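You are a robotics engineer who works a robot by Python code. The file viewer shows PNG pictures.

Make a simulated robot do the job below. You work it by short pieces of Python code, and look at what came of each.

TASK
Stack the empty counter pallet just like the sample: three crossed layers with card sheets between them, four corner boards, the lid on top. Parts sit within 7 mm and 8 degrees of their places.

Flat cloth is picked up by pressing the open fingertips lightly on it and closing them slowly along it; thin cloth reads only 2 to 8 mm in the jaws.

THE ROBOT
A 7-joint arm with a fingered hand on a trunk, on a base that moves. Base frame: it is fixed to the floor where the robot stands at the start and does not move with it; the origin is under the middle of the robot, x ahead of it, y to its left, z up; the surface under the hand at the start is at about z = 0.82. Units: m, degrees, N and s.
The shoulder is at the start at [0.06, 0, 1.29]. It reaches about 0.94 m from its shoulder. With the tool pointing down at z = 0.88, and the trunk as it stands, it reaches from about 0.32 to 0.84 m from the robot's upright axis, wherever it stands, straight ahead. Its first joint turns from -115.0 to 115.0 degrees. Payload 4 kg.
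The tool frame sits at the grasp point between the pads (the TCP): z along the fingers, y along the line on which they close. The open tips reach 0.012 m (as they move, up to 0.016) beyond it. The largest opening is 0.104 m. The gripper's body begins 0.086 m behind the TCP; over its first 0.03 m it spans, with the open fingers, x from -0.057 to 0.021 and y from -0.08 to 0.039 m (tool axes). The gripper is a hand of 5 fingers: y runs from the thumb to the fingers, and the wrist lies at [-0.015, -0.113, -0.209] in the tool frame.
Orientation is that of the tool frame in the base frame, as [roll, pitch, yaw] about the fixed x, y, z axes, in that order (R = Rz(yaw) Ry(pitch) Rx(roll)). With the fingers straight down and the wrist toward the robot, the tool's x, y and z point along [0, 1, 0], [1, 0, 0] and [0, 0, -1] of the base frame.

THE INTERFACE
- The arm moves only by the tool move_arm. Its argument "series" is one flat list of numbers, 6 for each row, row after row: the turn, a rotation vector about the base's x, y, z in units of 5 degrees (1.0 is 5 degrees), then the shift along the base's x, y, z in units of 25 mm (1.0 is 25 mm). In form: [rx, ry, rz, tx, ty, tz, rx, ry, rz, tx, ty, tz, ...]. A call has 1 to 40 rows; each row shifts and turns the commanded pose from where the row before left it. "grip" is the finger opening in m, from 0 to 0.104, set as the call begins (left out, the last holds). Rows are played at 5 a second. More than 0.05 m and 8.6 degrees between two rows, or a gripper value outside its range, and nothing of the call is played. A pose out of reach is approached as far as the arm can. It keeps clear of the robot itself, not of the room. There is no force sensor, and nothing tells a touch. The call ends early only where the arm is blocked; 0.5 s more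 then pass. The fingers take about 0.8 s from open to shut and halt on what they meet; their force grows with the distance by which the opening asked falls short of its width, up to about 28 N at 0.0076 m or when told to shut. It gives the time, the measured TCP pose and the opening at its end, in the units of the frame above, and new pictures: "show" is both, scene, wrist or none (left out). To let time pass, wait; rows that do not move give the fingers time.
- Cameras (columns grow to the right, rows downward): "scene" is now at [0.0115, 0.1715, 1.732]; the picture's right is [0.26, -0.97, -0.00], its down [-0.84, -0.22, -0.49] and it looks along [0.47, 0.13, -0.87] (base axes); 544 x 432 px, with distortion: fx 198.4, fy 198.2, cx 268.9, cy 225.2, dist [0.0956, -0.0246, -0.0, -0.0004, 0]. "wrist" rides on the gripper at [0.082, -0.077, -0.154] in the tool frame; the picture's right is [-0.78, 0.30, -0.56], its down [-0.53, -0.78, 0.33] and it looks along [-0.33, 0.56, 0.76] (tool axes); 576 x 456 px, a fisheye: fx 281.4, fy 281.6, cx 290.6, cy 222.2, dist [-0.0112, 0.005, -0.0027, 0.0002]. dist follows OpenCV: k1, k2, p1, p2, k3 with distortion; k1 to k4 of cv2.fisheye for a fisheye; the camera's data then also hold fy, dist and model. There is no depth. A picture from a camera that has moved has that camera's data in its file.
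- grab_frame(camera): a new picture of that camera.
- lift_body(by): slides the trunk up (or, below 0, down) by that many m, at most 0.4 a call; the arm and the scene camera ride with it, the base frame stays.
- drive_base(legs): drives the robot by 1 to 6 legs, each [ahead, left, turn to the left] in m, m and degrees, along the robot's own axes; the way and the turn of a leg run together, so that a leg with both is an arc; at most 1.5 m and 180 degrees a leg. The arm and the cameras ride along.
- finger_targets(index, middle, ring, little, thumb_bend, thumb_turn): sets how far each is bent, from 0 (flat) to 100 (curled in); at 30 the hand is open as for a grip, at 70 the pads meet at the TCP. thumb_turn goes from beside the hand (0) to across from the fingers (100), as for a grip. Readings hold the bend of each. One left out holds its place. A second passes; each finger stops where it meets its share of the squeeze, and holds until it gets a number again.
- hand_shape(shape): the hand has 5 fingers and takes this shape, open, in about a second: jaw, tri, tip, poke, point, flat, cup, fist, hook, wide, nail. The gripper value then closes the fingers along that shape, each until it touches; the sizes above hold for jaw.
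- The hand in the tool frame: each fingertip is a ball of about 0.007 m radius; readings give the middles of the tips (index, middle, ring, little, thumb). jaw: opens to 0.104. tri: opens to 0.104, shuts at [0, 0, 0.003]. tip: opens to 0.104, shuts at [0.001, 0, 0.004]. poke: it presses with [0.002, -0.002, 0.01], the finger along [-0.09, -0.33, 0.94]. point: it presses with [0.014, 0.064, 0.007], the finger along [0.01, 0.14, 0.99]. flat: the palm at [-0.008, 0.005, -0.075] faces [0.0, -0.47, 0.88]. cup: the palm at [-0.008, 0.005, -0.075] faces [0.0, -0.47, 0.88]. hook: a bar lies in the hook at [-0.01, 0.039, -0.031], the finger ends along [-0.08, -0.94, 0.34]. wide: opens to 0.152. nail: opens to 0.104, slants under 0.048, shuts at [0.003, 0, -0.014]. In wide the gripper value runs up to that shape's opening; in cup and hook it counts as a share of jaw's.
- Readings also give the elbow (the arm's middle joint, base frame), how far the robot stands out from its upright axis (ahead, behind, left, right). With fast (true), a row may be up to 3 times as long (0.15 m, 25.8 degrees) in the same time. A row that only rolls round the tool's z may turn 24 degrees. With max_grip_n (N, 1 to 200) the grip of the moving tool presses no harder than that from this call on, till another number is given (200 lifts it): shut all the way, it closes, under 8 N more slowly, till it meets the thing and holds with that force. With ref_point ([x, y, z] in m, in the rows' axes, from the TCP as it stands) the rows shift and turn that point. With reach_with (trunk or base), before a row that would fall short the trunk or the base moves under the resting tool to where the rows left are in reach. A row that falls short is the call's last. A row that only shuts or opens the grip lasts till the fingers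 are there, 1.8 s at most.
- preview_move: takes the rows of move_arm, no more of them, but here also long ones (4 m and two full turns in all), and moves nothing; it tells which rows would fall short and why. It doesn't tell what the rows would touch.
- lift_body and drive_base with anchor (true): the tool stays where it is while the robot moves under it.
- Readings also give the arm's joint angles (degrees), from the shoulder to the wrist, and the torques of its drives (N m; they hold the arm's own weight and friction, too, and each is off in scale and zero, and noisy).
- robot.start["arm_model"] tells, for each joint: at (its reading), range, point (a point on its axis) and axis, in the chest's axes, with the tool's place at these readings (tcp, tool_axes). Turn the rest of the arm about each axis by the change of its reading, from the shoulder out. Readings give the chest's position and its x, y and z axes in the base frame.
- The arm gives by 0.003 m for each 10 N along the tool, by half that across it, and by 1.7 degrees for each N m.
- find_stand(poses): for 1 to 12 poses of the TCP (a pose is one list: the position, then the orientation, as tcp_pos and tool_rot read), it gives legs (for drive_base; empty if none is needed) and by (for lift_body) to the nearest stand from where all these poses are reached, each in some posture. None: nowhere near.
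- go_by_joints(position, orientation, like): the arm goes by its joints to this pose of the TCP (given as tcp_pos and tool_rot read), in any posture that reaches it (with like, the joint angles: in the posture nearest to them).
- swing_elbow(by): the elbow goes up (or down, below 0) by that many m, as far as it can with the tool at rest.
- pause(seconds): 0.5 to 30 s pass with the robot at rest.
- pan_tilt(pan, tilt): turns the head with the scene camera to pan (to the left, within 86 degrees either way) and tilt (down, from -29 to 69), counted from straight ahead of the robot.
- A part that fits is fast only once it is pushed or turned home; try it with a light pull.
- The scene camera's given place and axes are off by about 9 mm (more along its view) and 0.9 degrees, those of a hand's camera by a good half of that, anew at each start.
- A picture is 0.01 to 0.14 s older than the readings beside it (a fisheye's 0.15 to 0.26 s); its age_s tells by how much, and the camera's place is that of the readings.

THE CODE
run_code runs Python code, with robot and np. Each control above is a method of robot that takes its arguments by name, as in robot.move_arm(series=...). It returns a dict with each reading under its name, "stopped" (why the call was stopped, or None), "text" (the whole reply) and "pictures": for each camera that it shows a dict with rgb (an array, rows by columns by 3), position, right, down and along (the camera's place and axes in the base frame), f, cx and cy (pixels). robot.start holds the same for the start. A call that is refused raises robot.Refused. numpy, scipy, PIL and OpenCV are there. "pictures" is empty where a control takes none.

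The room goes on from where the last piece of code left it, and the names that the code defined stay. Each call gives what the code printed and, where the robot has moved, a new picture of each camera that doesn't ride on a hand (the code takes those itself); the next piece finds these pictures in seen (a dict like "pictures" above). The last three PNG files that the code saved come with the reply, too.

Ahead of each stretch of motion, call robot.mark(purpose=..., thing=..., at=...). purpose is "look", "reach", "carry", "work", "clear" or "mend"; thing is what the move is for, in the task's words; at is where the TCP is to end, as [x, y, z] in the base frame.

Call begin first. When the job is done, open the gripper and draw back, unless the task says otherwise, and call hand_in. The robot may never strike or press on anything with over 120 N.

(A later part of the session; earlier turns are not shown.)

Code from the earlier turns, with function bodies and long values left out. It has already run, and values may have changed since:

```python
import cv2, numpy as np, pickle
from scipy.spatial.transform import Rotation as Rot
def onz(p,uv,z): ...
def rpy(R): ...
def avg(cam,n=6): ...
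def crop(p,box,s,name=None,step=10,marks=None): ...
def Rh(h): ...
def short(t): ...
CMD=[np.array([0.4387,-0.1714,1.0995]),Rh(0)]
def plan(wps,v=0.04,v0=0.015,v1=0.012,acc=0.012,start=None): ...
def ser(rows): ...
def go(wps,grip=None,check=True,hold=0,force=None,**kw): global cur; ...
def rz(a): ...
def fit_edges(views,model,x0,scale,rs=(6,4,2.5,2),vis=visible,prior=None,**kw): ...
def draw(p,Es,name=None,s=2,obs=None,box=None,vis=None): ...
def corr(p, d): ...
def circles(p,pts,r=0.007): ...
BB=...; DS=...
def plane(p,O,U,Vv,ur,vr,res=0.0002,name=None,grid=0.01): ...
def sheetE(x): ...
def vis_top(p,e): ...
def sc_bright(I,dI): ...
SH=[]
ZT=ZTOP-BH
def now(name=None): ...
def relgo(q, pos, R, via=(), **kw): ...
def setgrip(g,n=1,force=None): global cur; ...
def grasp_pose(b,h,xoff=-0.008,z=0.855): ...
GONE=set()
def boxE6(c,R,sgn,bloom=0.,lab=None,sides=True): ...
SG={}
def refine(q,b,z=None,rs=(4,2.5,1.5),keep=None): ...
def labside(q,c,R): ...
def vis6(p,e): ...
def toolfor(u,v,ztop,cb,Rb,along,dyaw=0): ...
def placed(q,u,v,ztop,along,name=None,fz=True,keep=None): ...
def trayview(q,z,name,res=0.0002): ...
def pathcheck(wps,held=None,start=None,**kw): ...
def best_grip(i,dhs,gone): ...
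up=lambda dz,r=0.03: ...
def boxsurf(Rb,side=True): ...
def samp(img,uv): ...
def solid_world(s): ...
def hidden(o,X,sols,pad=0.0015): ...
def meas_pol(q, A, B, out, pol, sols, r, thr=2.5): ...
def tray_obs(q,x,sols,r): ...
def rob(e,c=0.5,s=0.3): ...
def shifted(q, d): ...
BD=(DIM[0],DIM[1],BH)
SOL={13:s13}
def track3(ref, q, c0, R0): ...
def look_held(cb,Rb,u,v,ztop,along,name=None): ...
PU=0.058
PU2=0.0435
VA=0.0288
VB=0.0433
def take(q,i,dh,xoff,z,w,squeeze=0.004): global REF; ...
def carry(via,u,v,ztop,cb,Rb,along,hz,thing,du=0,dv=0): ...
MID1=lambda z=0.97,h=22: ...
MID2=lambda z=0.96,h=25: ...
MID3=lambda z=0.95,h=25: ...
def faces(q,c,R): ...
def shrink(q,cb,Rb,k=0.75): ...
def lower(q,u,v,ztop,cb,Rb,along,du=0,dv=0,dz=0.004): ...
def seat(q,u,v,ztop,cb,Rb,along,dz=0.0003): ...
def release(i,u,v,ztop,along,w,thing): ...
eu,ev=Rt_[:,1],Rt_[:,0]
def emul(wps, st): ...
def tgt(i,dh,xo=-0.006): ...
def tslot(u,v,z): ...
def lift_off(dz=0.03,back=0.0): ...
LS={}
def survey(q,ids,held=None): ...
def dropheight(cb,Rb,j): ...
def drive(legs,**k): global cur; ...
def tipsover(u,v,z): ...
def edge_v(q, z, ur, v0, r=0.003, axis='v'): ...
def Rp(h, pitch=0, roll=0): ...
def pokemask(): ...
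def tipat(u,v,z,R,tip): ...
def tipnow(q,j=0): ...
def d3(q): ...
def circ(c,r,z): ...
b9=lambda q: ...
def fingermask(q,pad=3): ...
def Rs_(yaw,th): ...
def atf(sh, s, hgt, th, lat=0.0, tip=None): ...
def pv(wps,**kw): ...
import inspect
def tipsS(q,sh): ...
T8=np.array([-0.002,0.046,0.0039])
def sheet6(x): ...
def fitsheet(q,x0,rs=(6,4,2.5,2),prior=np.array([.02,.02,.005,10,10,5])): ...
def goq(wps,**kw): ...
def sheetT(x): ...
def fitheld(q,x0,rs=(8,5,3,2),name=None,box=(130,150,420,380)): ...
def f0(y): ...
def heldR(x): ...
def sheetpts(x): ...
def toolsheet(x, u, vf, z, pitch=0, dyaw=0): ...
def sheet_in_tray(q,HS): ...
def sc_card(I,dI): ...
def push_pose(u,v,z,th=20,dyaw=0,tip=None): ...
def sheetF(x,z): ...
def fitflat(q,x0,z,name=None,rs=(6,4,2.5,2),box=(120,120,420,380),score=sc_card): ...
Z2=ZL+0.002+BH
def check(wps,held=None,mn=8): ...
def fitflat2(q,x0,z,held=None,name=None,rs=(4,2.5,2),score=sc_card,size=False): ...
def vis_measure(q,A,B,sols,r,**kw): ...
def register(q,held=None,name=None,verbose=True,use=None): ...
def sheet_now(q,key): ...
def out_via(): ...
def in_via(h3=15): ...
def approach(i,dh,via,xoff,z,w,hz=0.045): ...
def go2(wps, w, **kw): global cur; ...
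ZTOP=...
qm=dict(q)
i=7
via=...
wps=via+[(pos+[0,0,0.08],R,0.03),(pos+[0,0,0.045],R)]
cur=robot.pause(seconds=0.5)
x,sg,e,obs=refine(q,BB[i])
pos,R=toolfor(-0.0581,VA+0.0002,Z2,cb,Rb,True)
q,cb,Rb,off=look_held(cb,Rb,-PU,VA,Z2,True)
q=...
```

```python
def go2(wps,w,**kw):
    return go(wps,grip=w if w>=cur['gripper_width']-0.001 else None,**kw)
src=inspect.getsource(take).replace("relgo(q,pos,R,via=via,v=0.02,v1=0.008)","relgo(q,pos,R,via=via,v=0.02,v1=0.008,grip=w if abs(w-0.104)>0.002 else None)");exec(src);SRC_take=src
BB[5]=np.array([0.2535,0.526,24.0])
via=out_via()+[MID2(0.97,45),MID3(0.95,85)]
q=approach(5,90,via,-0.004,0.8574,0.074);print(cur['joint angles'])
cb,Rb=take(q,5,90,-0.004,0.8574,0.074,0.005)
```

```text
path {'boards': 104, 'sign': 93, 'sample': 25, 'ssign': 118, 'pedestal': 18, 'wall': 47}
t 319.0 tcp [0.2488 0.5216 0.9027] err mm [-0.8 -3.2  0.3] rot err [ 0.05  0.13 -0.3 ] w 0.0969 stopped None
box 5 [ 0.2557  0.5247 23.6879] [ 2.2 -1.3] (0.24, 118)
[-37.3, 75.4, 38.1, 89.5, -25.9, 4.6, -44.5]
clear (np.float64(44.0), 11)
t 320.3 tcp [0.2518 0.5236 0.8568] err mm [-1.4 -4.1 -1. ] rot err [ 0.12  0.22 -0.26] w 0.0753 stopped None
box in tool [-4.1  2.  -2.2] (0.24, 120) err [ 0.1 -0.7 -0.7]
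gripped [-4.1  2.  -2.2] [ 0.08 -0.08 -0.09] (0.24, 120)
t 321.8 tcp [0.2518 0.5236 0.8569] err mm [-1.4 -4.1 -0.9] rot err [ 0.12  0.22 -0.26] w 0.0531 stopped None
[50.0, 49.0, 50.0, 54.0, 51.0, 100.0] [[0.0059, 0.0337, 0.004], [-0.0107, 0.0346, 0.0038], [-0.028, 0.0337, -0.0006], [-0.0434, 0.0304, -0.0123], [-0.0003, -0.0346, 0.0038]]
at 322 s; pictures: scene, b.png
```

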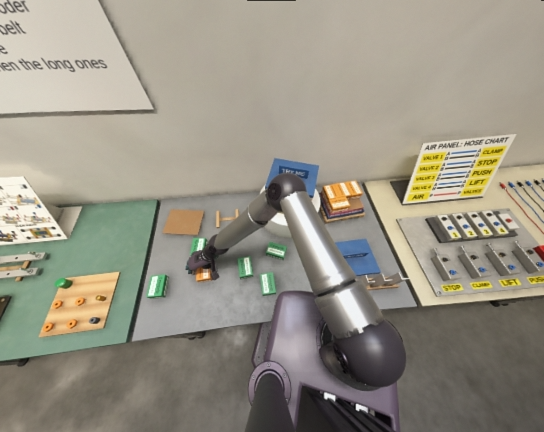

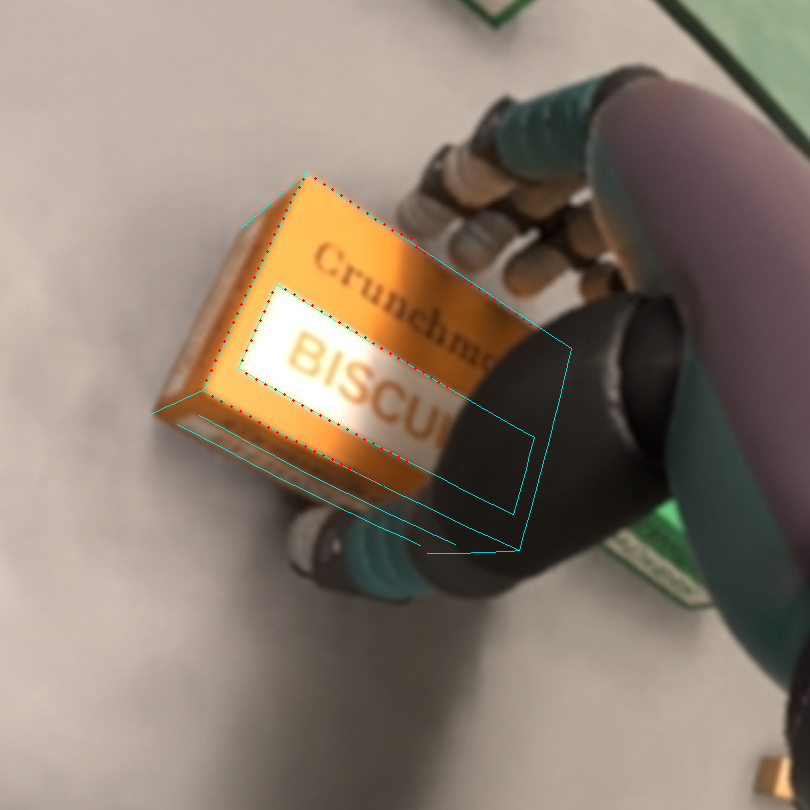

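```python
UT,VT=-0.0433,-0.0443
via=[up(0.075),MID3(0.96,85),MID2(0.98,50),([0.58,-0.07,1.01],Rh(28),0.08)]
q,cb,Rb=carry(via,UT,VT,Z2,cb,Rb,False,0.048,'orange box',du=-0.001,dv=-0.001)
cb,Rb=shrink(q,cb,Rb);dh_=max(dropheight(cb,Rb,j) for j in (0,1));print('drop',dh_)
q,cb,Rb,off=lower(q,UT,VT,Z2,cb,Rb,False,du=-0.003,dv=-0.003,dz=dh_+0.004)
trayview(q,Z2,'b.png');print(cur['fingertips'])
```

```text
path {'boards': 99, 'sign': 88, 'sample': 35, 'ssign': 132, 'pedestal': 26, 'wall': 125}
t 328.1 tcp [ 0.7502 -0.0929  0.9787] err mm [-1.9 -5.9  0.3] rot err [ 0.25 -0.46 -0.24] w 0.0531 stopped None
track mm [-4.   0.6 -1.7] deg [ 0.72 -1.67  0.21] ncc 0.73 5741
reg [ 1.44 -0.3   0.43 -0.03] otF:57/0.1 obF:56/-0.2 itF:48/0.2 b0:6/-0.2 b0:31/0.0 b0:6/-0.1 b0:29/0.1 b14:4/-0.0 b14:20/0.1 b14:6/0.0 b14:20/-0.0 b1:4/0.1 b1:13/-0.1 b1:20/0.0 sF:21/-0.3
off mm [-4.  -6.3 48.7] [ 0.2   1.57 -0.54] [[0.0056, 0.0333, 0.0035], [-0.0107, 0.0346, 0.0038], [-0.028, 0.0337, -0.0006], [-0.0434, 0.0304, -0.0123], [-0.0003, -0.0346, 0.0038]]
slip mm,deg [-0.03 -0.03 -0.04] ncc 0.86
drop 0.012194464123965004
t 329.6 tcp [ 0.7522 -0.0888  0.9452] err mm [-2.4 -4.1 -0.8] rot err [-0.04 -0.49 -0.34] w 0.0538 stopped None
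slip mm,deg [ 0.24 -0.39  0.22] ncc 0.81
reg [1.64 0.1  0.35 0.03] otF:56/0.1 obF:56/-0.2 itF:53/0.4 b0:8/-0.2 b0:36/-0.2 b0:34/0.2 b14:5/-0.1 b14:22/0.1 b14:7/-0.1 b14:21/-0.1 b1:5/0.2 b1:20/-0.0 b1:21/0.1
off mm [-0.7 -3.3 15. ] [ 0.1   0.24 -0.21]
[[0.0062, 0.035, 0.0044], [-0.0118, 0.0345, 0.0038], [-0.028, 0.0337, -0.0006], [-0.0434, 0.0304, -0.0123], [-0.0003, -0.0346, 0.0038]]
at 330 s; pictures: scene, a.png, b.png
```

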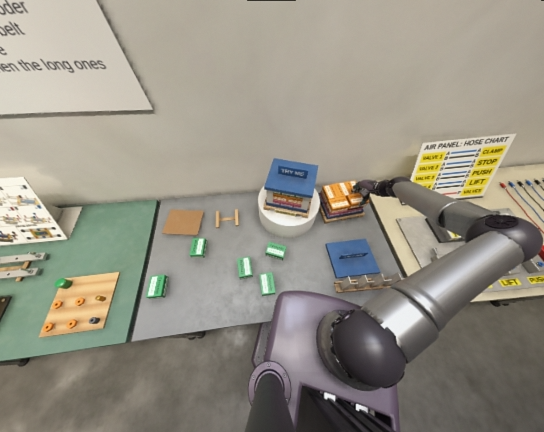

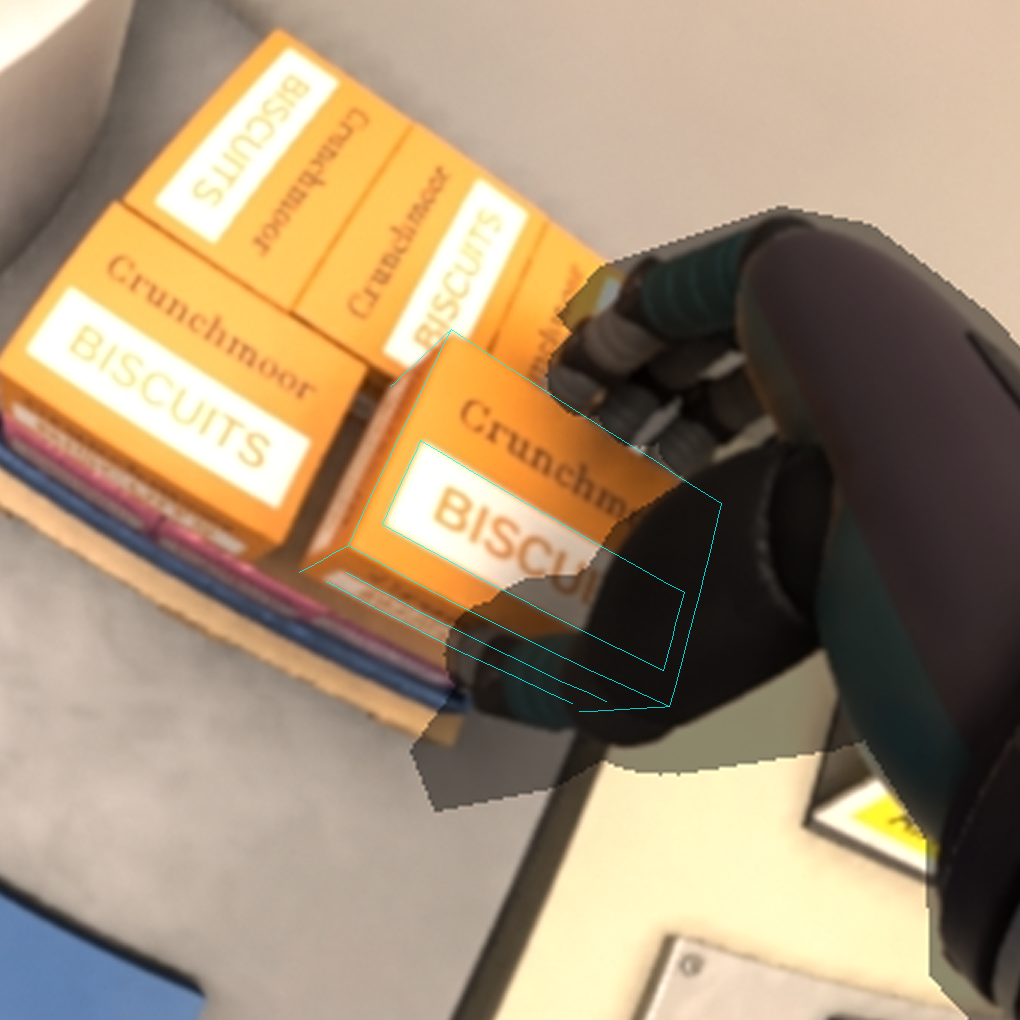

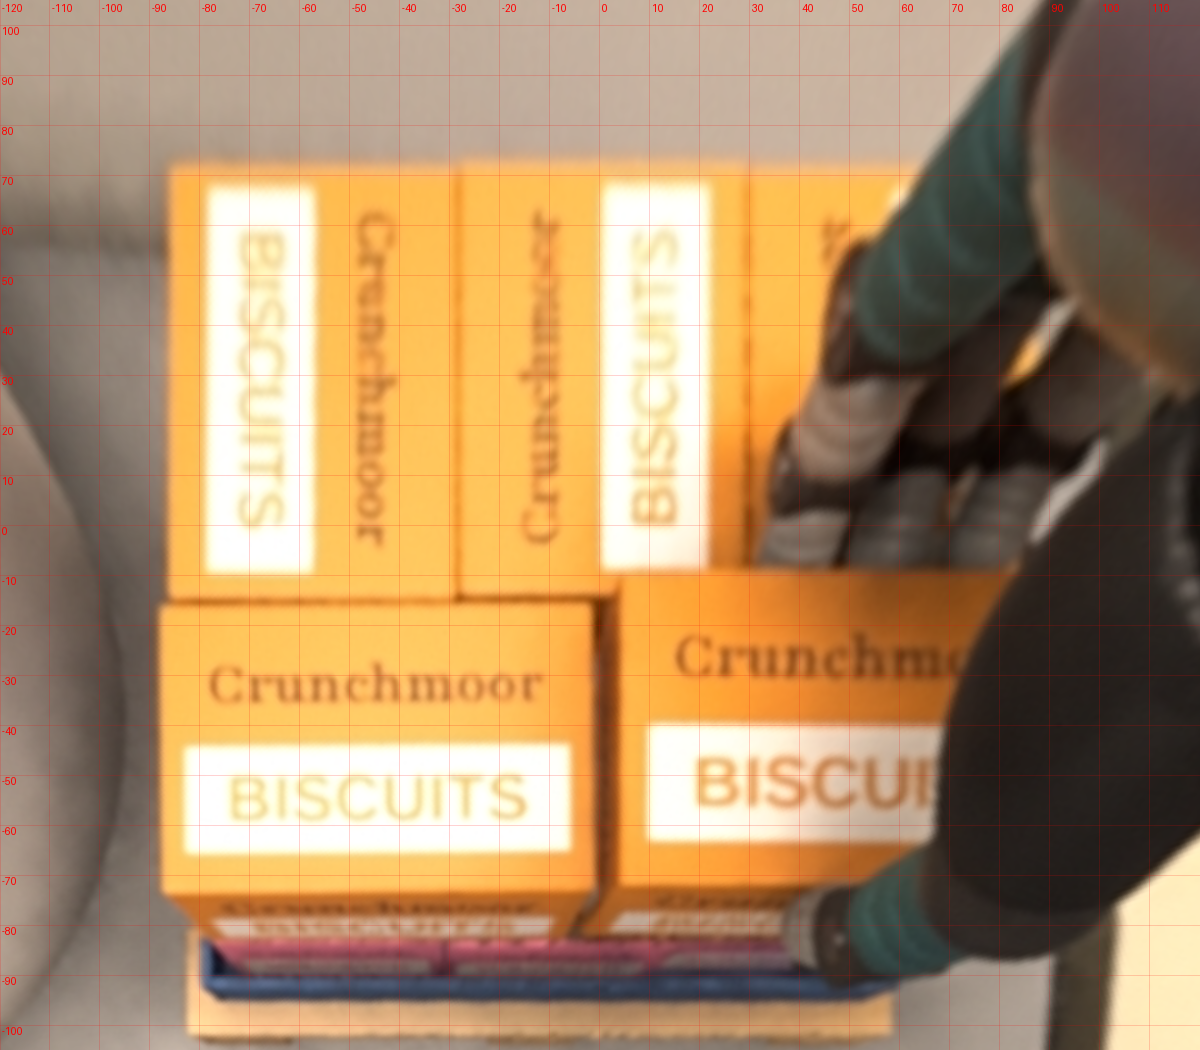

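```python
dh_=max(dropheight(cb,Rb,j) for j in (0,1));print(dh_)
pos,R=toolfor(UT,VT+0.0006,Z2,cb,Rb,False)
relgo(q,pos+[0,0,dh_+0.0008],R,v=0.002,v0=0.002,v1=0.002,hold=2)
q,cb,Rb,off=look_held(cb,Rb,UT,VT,Z2,False)
if abs(off[:2]).max()<0.0016:
    q=release(5,-PU2,-VB,Z2,False,0.066,'orange box');LS[5]=labside(q,*solid_world(SOL[5])[:2])
```

```text
0.01241085867388399
t 330.7 tcp [ 0.7554 -0.0864  0.945 ] err mm [-2.3 -4.1  0.8] rot err [ 0.18 -0.38 -0.35] w 0.0538 stopped None
slip mm,deg [-0.55  0.05  0.52] ncc 0.80
reg [ 1.51 -0.76 -0.25 -0.04] otF:56/0.2 obF:56/-0.1 itF:56/0.4 b0:8/-0.3 b0:37/-0.4 b0:35/0.1 b14:5/-0.1 b14:22/0.1 b14:7/-0.3 b14:22/-0.3 b1:5/0.1 b1:19/0.1 b1:20/0.2 sF:16/-0.5
off mm [-0.6  0.4 13.7] [-0.06 -0.25 -0.73]
t 332.2 tcp [ 0.7556 -0.086   0.9442] err mm [-2.1 -3.7  0. ] rot err [ 0.23 -0.47 -0.36] w 0.0662 stopped None
[45.0, 43.0, 45.0, 44.0, 45.0, 99.0] [[0.0068, 0.0401, 0.0037], [-0.0108, 0.0431, 0.0035], [-0.0279, 0.0404, 0.0002], [-0.0431, 0.0422, -0.0124], [0.0005, -0.0421, 0.0031]]
reg [ 1.25  0.36 -0.   -0.11] otF:54/0.3 obF:56/0.0 itF:53/0.4 b0:8/-0.4 b0:37/-0.6 b0:8/0.1 b0:35/0.6 b7:3/0.3 b7:5/1.4 b14:5/-0.2 b14:22/-0.0 b14:7/-0.3 b14:22/-0.0 b1:5/0.2 b1:21/0.2 b1:7/0.5 b1:21/-0.1 sF:16/-0.2
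placed: du -0.0 dv -1.6 dz -0.0 dyaw -1.87 (0.21, 119)
at 332 s; pictures: scene, a.png
```

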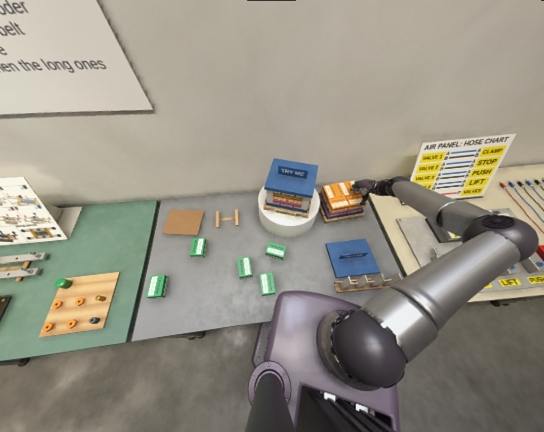

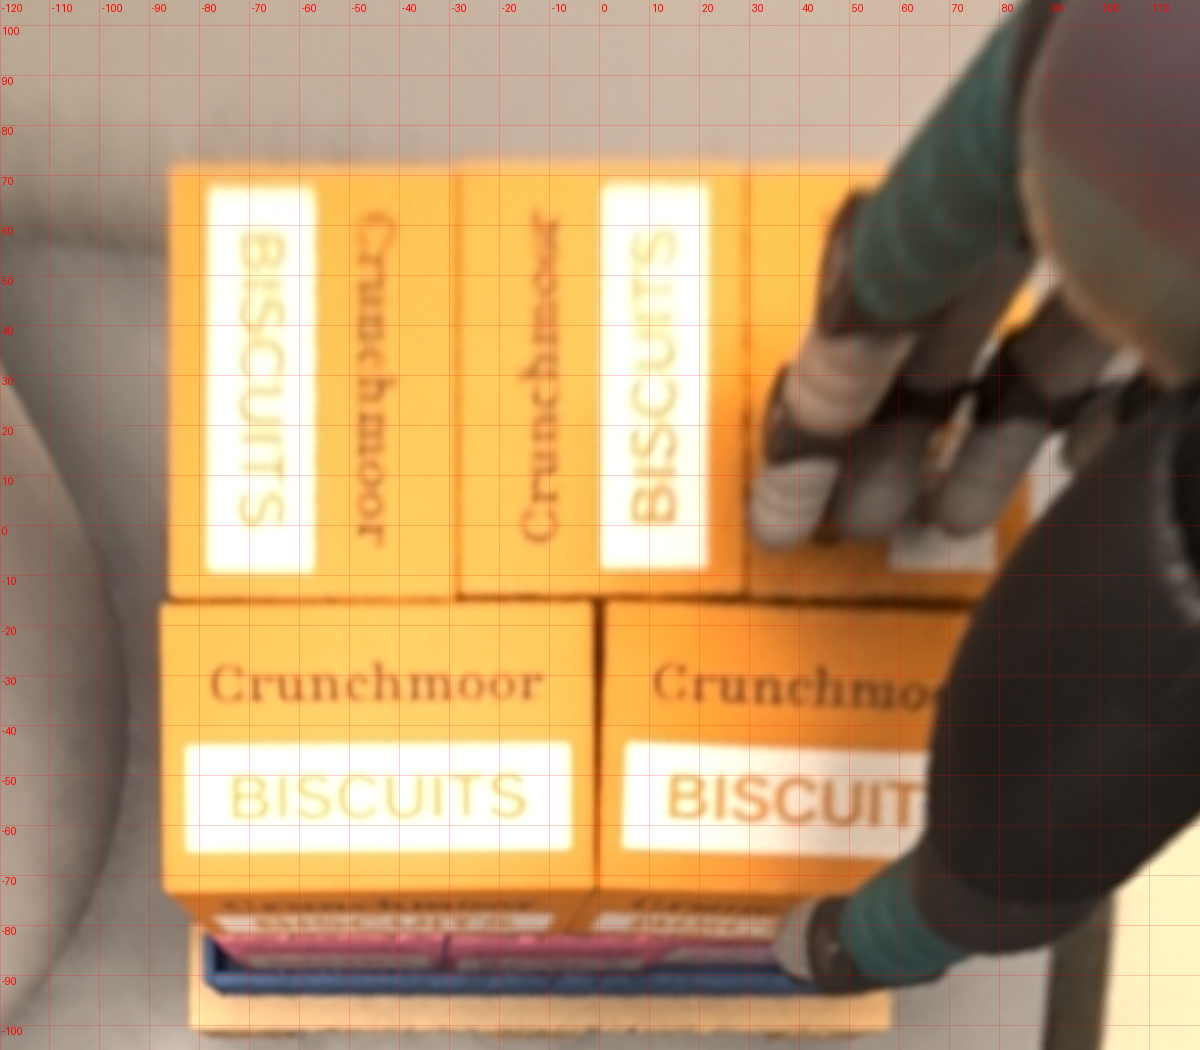

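```python
s=corr(avg('scene',8),DS);g=dict(s);g['rgb']=(np.clip(s['rgb']/255.,0,1)**0.6*255).astype(np.uint8)
crop(g,(120,290,320,400),6,'a.png')
for uv in ((187,334),(200,337),(257,362),(262,325),(505,303),(132,342),(417,306)): print(uv,onz(s,uv,0.0),onz(s,uv,0.3),onz(s,uv,ZT))
print(robot.start['text'][:900])
wps=[atf(SH[1],-0.012,0.008,45,-0.01,tip=T8),atf(SH[1],0.03,0.008,45,-0.01,tip=T8),atf(SH[1],0.055,0.012,20,-0.01,tip=T8)]
print(robot.find_stand(poses=[[float(a) for a in np.r_[w[0],rpy(w[1])]] for w in wps])['text'])
```

```text
(187, 334) [-0.0344  0.7712  0.    ] [-0.0166  0.6678  0.3   ] [0.0142 0.489  0.8192]
(200, 337) [-0.0302  0.6703  0.    ] [-0.0131  0.5845  0.3   ] [0.0164 0.4359 0.8192]
(257, 362) [-0.0715  0.2203  0.    ] [-0.0473  0.2126  0.3   ] [-0.0053  0.1992  0.8192]
(262, 325) [0.1524 0.2466 0.    ] [0.1378 0.2343 0.3   ] [0.1125 0.213  0.8192]
(505, 303) [ 0.8069 -1.5159  0.    ] [ 0.6787 -1.2223  0.3   ] [ 0.4568 -0.7142  0.8192]
(132, 342) [-0.1645  1.1258  0.    ] [-0.1242  0.9609  0.3   ] [-0.0543  0.6756  0.8192]
(417, 306) [ 0.6042 -0.8883 -0.    ] [ 0.5112 -0.7036  0.3   ] [ 0.3502 -0.384   0.8192]
t: 0.0
tcp_pos: [0.4395, -0.1714, 1.0984]
tool_rot: [-179.8, 0.0, 90.1]
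gripper_width: 0.1038
shape: jaw
bend: [30.0, 30.0, 30.0, 30.0, 30.0, 97.0]
fingertips: [[0.0052, 0.0582, 0.0029], [-0.0112, 0.0594, 0.0037], [-0.0276, 0.0595, 0.0002], [-0.0429, 0.0575, -0.0192], [0.0, -0.0593, 0.0016]]
joint angles: [17.5, 25.6, -20.0, 124.9, -85.0, -27.9, 59.5]
joint torques: [-0.24, -15.67, -0.31, -3.36, 0.46, -0.61, -0.06]
elbow: [0.2022, -0.0452, 1.6044]
trunk travel left (down, up): [-0.87, 0.12]
robot x, y, heading: [0.0022, 0.0, -0.1]
stands out: [0.515, 0.276, 0.276, 0.276]
chest position: [0.002, 0.0001, 1.2901]
chest axes: [[1.0, 0.0, -0.0011], [0.0, 1.0, -0.0001], [0.0011, 0.0001, 1.0]]
head pan, tilt: [14.9, 60.8]
legs: [[0.0, 0.3, 0.0]]
by: 0.0
at 332 s; pictures: scene, a.png
```

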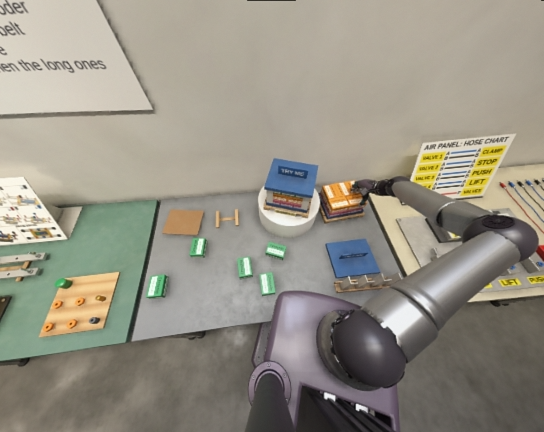

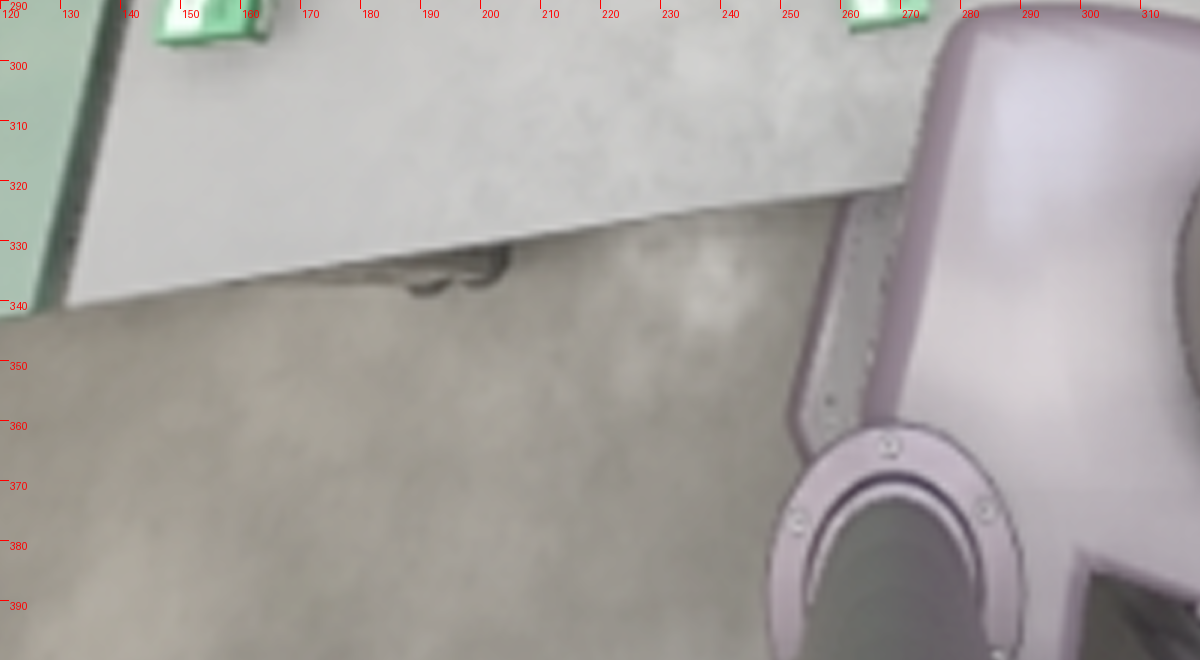

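```python
sh=SH[1].copy();sh[2]=0.8312;sh[4]=0.145;sh[5]=0.175
DB=np.array([-0.082,0.204,0])
scoop=[atf(sh,-0.02,0.075,45,-0.01,tip=T8),atf(sh,-0.012,0.008,45,-0.01,tip=T8),atf(sh,0.03,0.008,47,-0.01,tip=T8),atf(sh,0.04,0.012,20,-0.01,tip=T8),atf(sh,0.06,0.012,20,-0.01,tip=T8),atf(sh,0.06,0.14,20,-0.01,tip=T8)]
hov=(scoop[0][0]-DB,scoop[0][1])
wps=[up(0.05),([0.60,-0.06,1.0],Rh(45),0.08),([0.42,0.15,1.0],Rh(105),0.1),([0.40,0.37,0.99],Rp(165,25),0.08),hov]
rows=plan(wps,v=0.045)[0];print(len(rows),pathcheck(wps),short(robot.preview_move(series=ser(rows[:40]))['text']))
print(short(pv(wps+[(w[0]-DB,w[1]) for w in scoop[1:]])))
print(hov[0])
```

```text
27 {'boards': 119, 'sign': 107, 'sample': 8, 'ssign': 103, 'pedestal': 37, 'wall': 118} every row is in reach | 
every row is in reach | 
[0.4957 0.5074 0.9294]
at 332 s; pictures: scene
```

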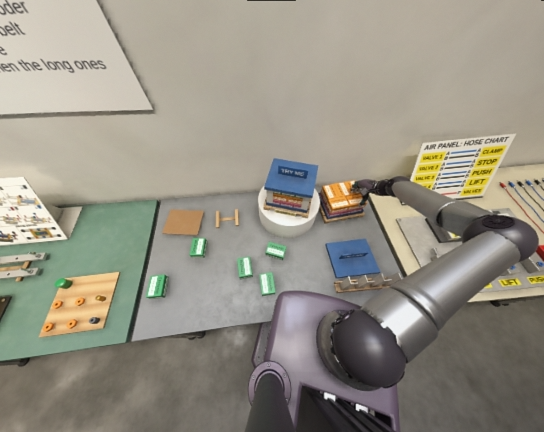

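```python
wps=[up(0.05),([0.58,-0.09,1.0],Rh(50),0.08),([0.39,0.13,1.0],Rh(110),0.1),([0.37,0.38,0.99],Rp(170,32),0.08),hov]
c=pathcheck(wps);print(c);assert min(c.values())>20
robot.mark(purpose='reach',thing='card sheet',at=[float(a) for a in scoop[2][0]])
go(wps,v=0.045,grip=0.078);print(cur['joint angles'],cur['elbow'])
drive([[float(DB[0]),float(DB[1]),0.]])
q=now();x,obs,e=fit_edges([q],sheetE,sh,[.001,.001,.001,1,.001,.001],rs=(8,4,2.5,2),vis=vis_top,prior=np.array([.01,.01,.0002,3,.0002,.0002]),score=sc_bright)
print(x,e,tipsS(q,x));draw(q,sheetE(x)+circles(q,[q['tt']+q['tR']@t for t in q['tips']]),'a.png',2,obs)
```

```text
{'boards': 91, 'sign': 104, 'sample': 44, 'ssign': 138, 'pedestal': 50, 'wall': 118}
t 339.1 tcp [0.4926 0.5036 0.9291] err mm [-3.1 -3.8 -0.3] rot err [ 0.02  0.41 -0.09] w 0.0767 stopped None
[-32.8, 85.7, 56.2, 60.2, -76.1, 61.7, -101.2] [0.4034, 0.1877, 1.3147]
base [ 0.0502 -0.001  -0.    ] -> [-0.0358  0.199   0.1   ] None
t 341.2 tcp [0.4068 0.7052 0.9286] err mm [-2.1 -3.  -0.8] rot err [0.02 0.41 0.11] w 0.0767 stopped None
[ 0.4712  0.7353  0.8312 11.5621  0.145   0.175 ] 0.074564562717949 [[-25.1 -23.2  73.5]
 [-26.5  -6.   73.2]
 [-29.4  10.4  76. ]
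 [-38.5  25.1  86.6]
 [ 39.4 -16.  139.8]]
at 341 s; pictures: scene, a.png
```

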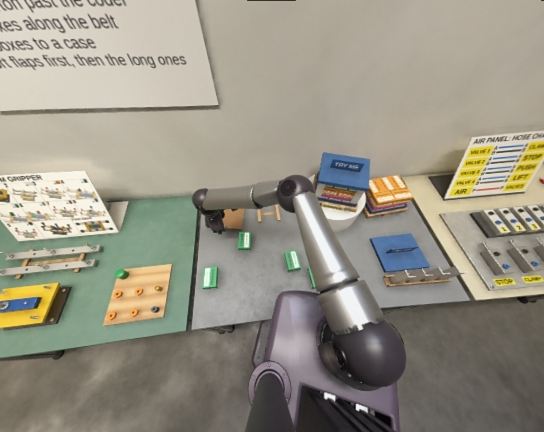

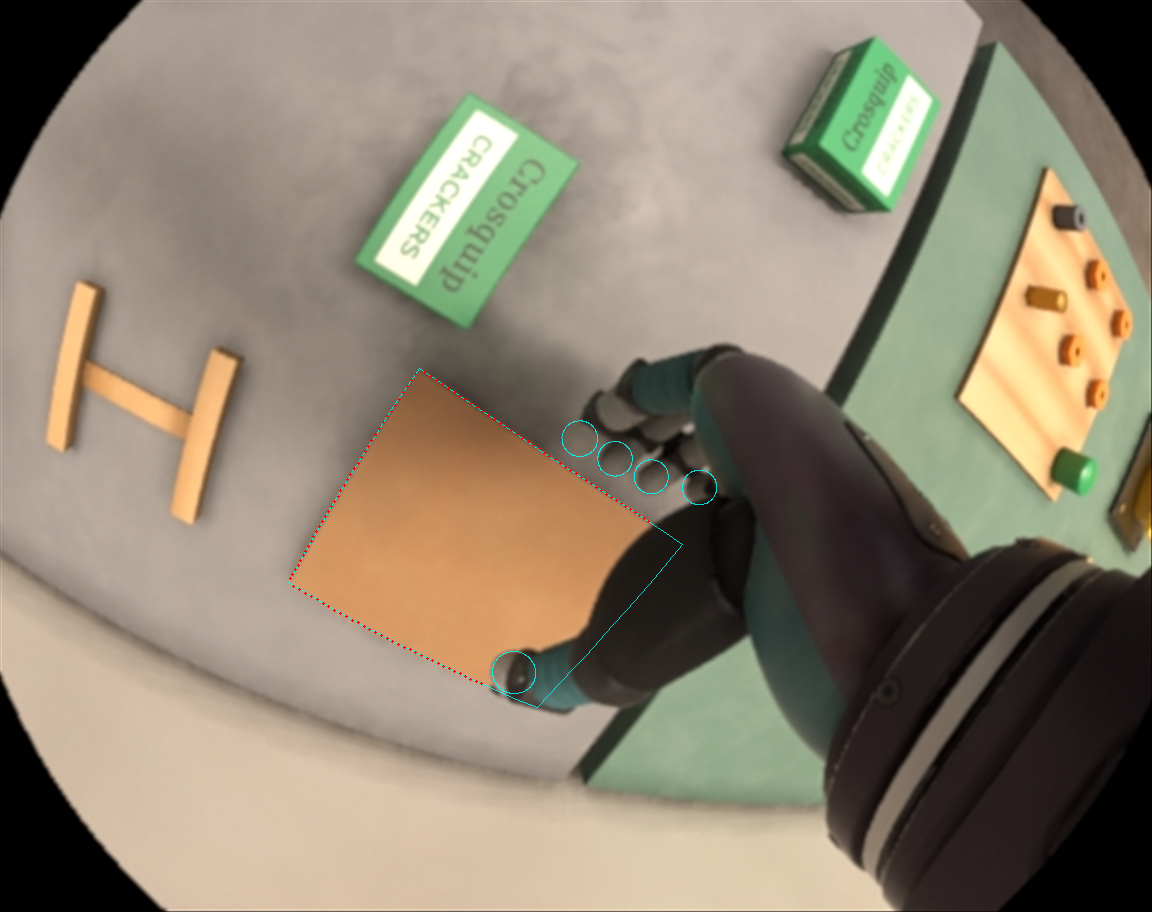

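```python
sh=x.copy();SH[1]=sh;LAT=-0.008
via=[atf(sh,-0.016,0.022,50,LAT,tip=T8)+(0.008,),atf(sh,-0.011,0.0088,52,LAT,tip=T8)+(0.002,)]
end=atf(sh,0.019,0.0085,52,LAT,tip=T8);print(short(pv(via+[end])))
relgo(q,*end,via=via,v=0.016,v0=0.012,v1=0.004,acc=0.0016,hold=2)
q=now();print(cur['fingertips'])
s6,obs=fitsheet(q,np.r_[sh[:2]+rz(sh[3])[:2,0]*0.025,sh[2],sh[3]+1,0,0],rs=(10,6,3,2));print(tipsS(q,sh))
Rz=rz(sh[3]);O=np.r_[sh[:2],ZT+0.001]-Rz[:,0]*0.0725
draw(q,sheet6(s6)+circles(q,[q['tt']+q['tR']@t for t in q['tips']]),'b.png',3,obs,(100,130,420,390))
```

```text
every row is in reach | 
t 343.8 tcp [0.4538 0.7203 0.8595] err mm [-1.4 -4.2 -0.9] rot err [ 0.09  0.47 -0.04] w 0.0767 stopped None
[[0.0064, 0.0458, 0.0046], [-0.0108, 0.047, 0.0039], [-0.0272, 0.047, -0.0001], [-0.0419, 0.046, -0.014], [-0.0007, -0.0468, 0.0028]]
sheet [ 0.4948  0.74    0.8317 13.1068 -0.3566  0.0743] 0.08 [11, 44, 55, 57]
tips in sheet [[-5.1, -14.7, -3.9], [-6.0, 2.5, -4.1], [-8.0, 19.0, -0.9], [-15.3, 33.9, 10.7], [67.3, -9.6, 54.0]] tip heights [ 8.2  8.  11.2 22.7 66.5]
[[ 19.4 -16.9   8.2]
 [ 18.1   0.3   8. ]
 [ 15.6  16.7  11.2]
 [  7.9  31.4  22.7]
 [ 91.3 -10.   66.5]]
at 344 s; pictures: scene, b.png
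```

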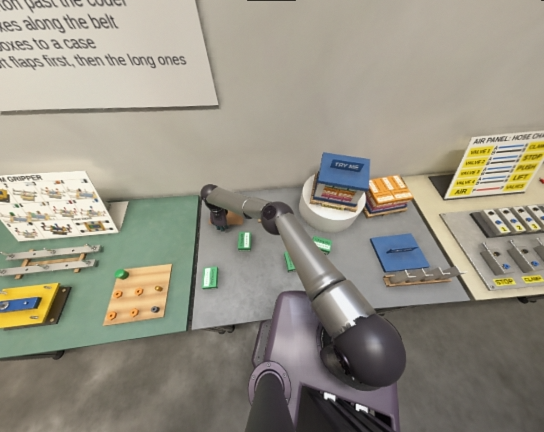

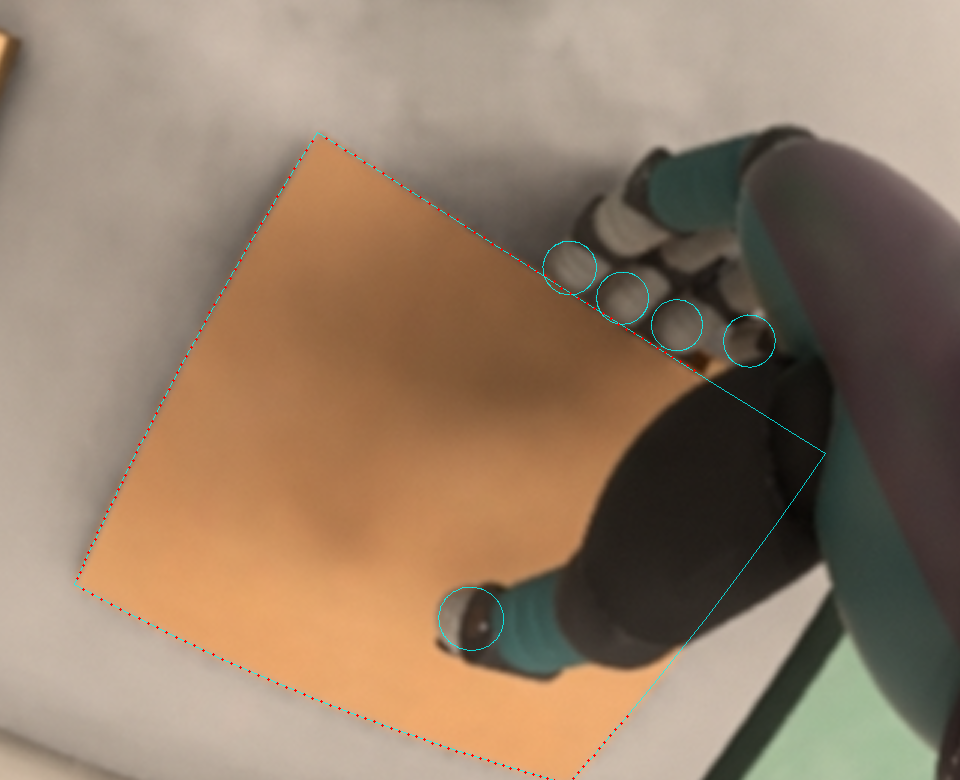

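```python
p=avg('wrist',8);q2=dict(q);q2['rgb']=(np.clip(p['rgb']/255.*1.3,0,1)**0.6*255).astype(np.uint8)
plane(q2,np.r_[O[:2],ZT+0.010],-Rz[:,1],Rz[:,0],(-0.06,0.09),(-0.005,0.04),res=0.00012,name='a.png')
print((q['position']-O)@Rz)
```

```text
[ 0.0135 -0.0887  0.2144]
at 344 s; pictures: a.png
```

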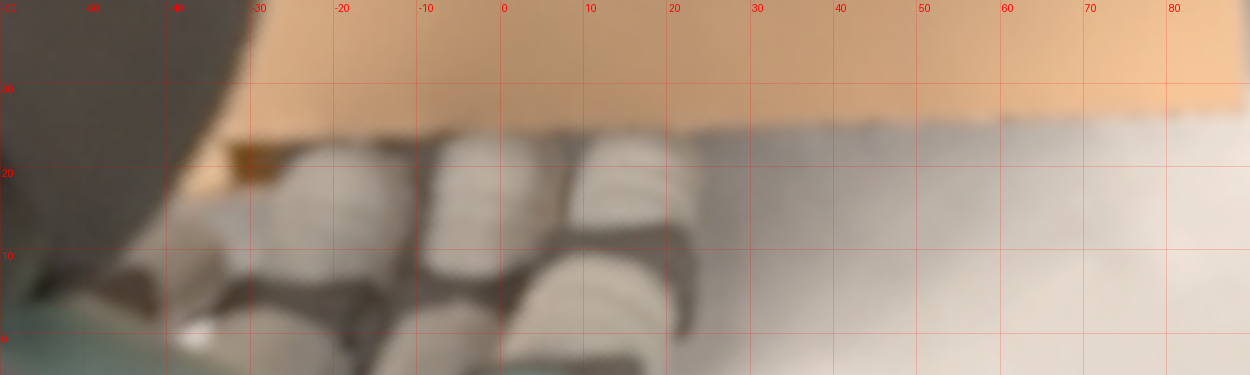

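```python
via=[atf(sh,0.024,0.0086,41,LAT,tip=T8)+(0.002,),atf(sh,0.029,0.0102,30,LAT,tip=T8)+(0.002,)]
end=atf(sh,0.034,0.0132,19,LAT,tip=T8)
relgo(q,*end,via=via,v=0.02,v0=0.008,v1=0.008,acc=0.005,hold=3)
q=now();print(cur['fingertips'])
s6,obs=fitsheet(q,np.r_[s6[:2]+Rz[:2,0]*0.012,0.832,s6[3],3,0],rs=(10,6,3,2));print(tipsS(q,sh))
draw(q,sheet6(s6)+circles(q,[q['tt']+q['tR']@t for t in q['tips']]),'b.png',3,obs,(100,130,420,390))
```

```text
t 346.9 tcp [0.446  0.7216 0.8784] err mm [-1.8 -2.  -0. ] rot err [0.34 0.49 0.07] w 0.0761 stopped None
[[0.0064, 0.0458, 0.0046], [-0.0109, 0.0468, 0.0033], [-0.0272, 0.047, -0.0001], [-0.042, 0.0441, -0.0134], [-0.0007, -0.0468, 0.0028]]
sheet [ 0.507   0.7439  0.8321 13.3624  4.5849 -0.4586] 0.12 [46, 31, 37]
tips in sheet [[-2.5, -13.4, -4.4], [-3.5, 4.0, -4.7], [-6.4, 20.3, -3.8], [-18.1, 35.4, 2.5], [18.9, -8.3, 85.9]] tip heights [ 14.7  14.2  15.2  22.4 102.9]
[[ 34.7 -14.4  14.7]
 [ 33.1   2.9  14.2]
 [ 29.8  19.2  15.2]
 [ 18.1  33.9  22.4]
 [ 63.1  -7.8 102.9]]
at 347 s; pictures: scene, b.png
```

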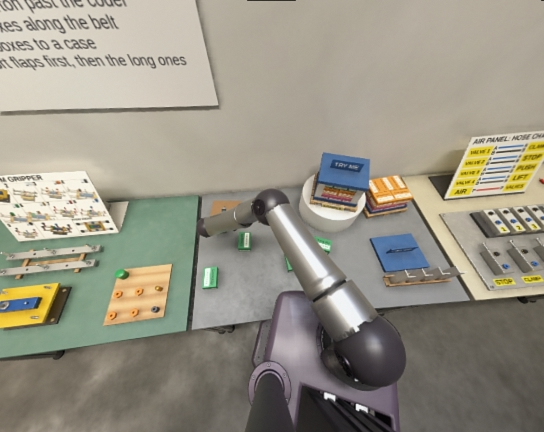

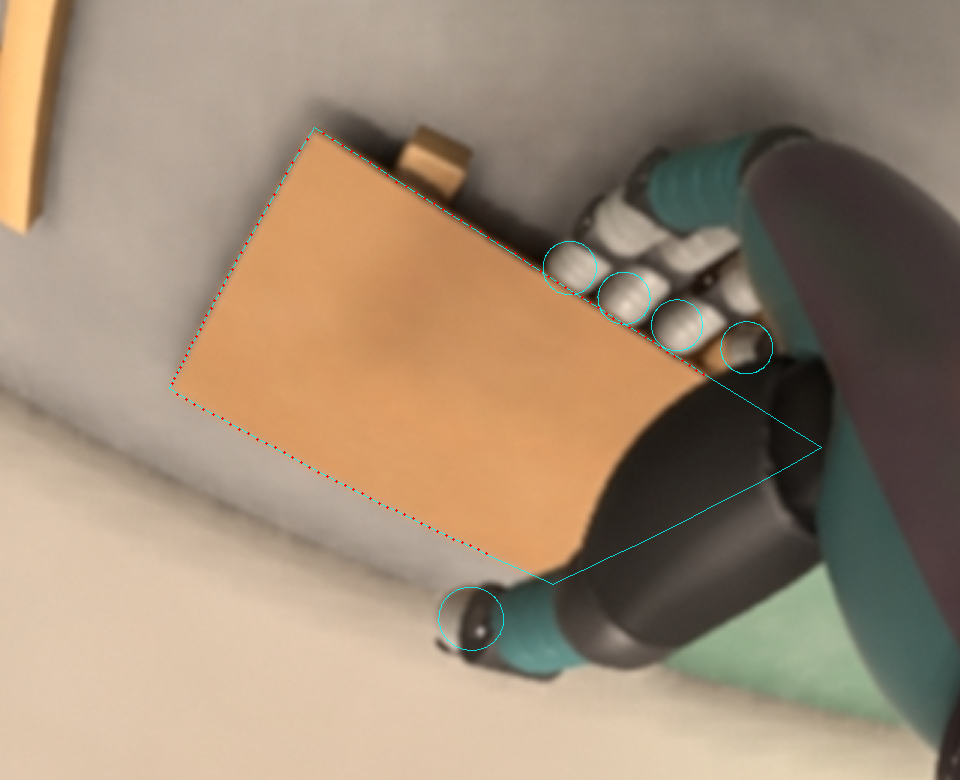

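```python
via=[atf(sh,0.036,0.0129,20,-0.008,tip=T8)+(0.001,)]
relgo(q,*atf(sh,0.052,0.0129,20,-0.008,tip=T8),via=via,v=0.008,v0=0.004,v1=0.005,acc=0.004,hold=3)
q=now();print(cur['fingertips'])
s6,obs=fitsheet(q,np.r_[s6[:2]+Rz[:2,0]*0.004,0.832,s6[3],5,0],rs=(10,6,3,2));print(tipsS(q,sh))
draw(q,sheet6(s6)+circles(q,[q['tt']+q['tR']@t for t in q['tips']]),'a.png',3,obs,(100,130,420,390))
Rs=rz(s6[3])@Rot.from_euler('yx',[s6[4],s6[5]],degrees=True).as_matrix();ins=((q['tt']+q['tR']@T8-s6[:3])@Rs)[0]+0.0725;print('insertion',ins)
if ins>0.006:
    setgrip(0.0,force=8)
    q=now();HS=fitheld(q,np.array([-0.011,-0.0046,-0.0144,0.4,1.5,9]),rs=(12,8,5,3,2),name='b.png')
```

```text
t 349.0 tcp [0.4636 0.723  0.8779] err mm [-3.  -2.7  1.5] rot err [0.55 0.69 0.12] w 0.0759 stopped None
[[0.0064, 0.0458, 0.0046], [-0.0109, 0.0468, 0.0033], [-0.0272, 0.047, -0.0001], [-0.0436, 0.0473, -0.0138], [-0.0007, -0.0468, 0.0028]]
sheet [ 0.5109  0.7435  0.8318 11.9338  6.013  -1.0212] 0.09 [26, 34, 38]
tips in sheet [[10.3, -17.3, -6.0], [8.8, 0.0, -6.3], [5.5, 16.3, -5.3], [-7.8, 32.7, -1.9], [31.3, -12.2, 84.4]] tip heights [ 13.5  13.1  14.2  18.7 101.1]
[[ 50.7 -17.6  13.5]
 [ 49.1  -0.3  13.1]
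 [ 45.8  16.   14.2]
 [ 32.8  32.4  18.7]
 [ 80.9 -10.7 101.1]]
insertion 0.009595975854470501
t 352.6 tcp [0.4646 0.7234 0.876 ] err mm [-2.  -2.3 -0.4] rot err [0.32 0.34 0.32] w 0.0011 stopped None
[70.0, 71.0, 71.0, 71.0, 69.0, 100.0] [[0.0061, 0.0053, 0.0041], [-0.0117, 0.0062, 0.0032], [-0.0268, 0.0033, 0.0], [-0.0429, 0.0038, -0.0119], [0.0005, -0.0069, 0.0022]]
held [-11.   -3.2 -15. ] [-0.53  1.14  7.39] res 0.10 [(1, 24), (2, 20), (3, 38)]
tips in sheet [[19.5, -17.7, -6.1], [18.2, -0.2, -9.3], [14.7, 15.1, -8.4], [2.5, 30.8, -11.1], [17.3, -10.6, 5.2]]
at 353 s; pictures: scene, a.png, b.png
```

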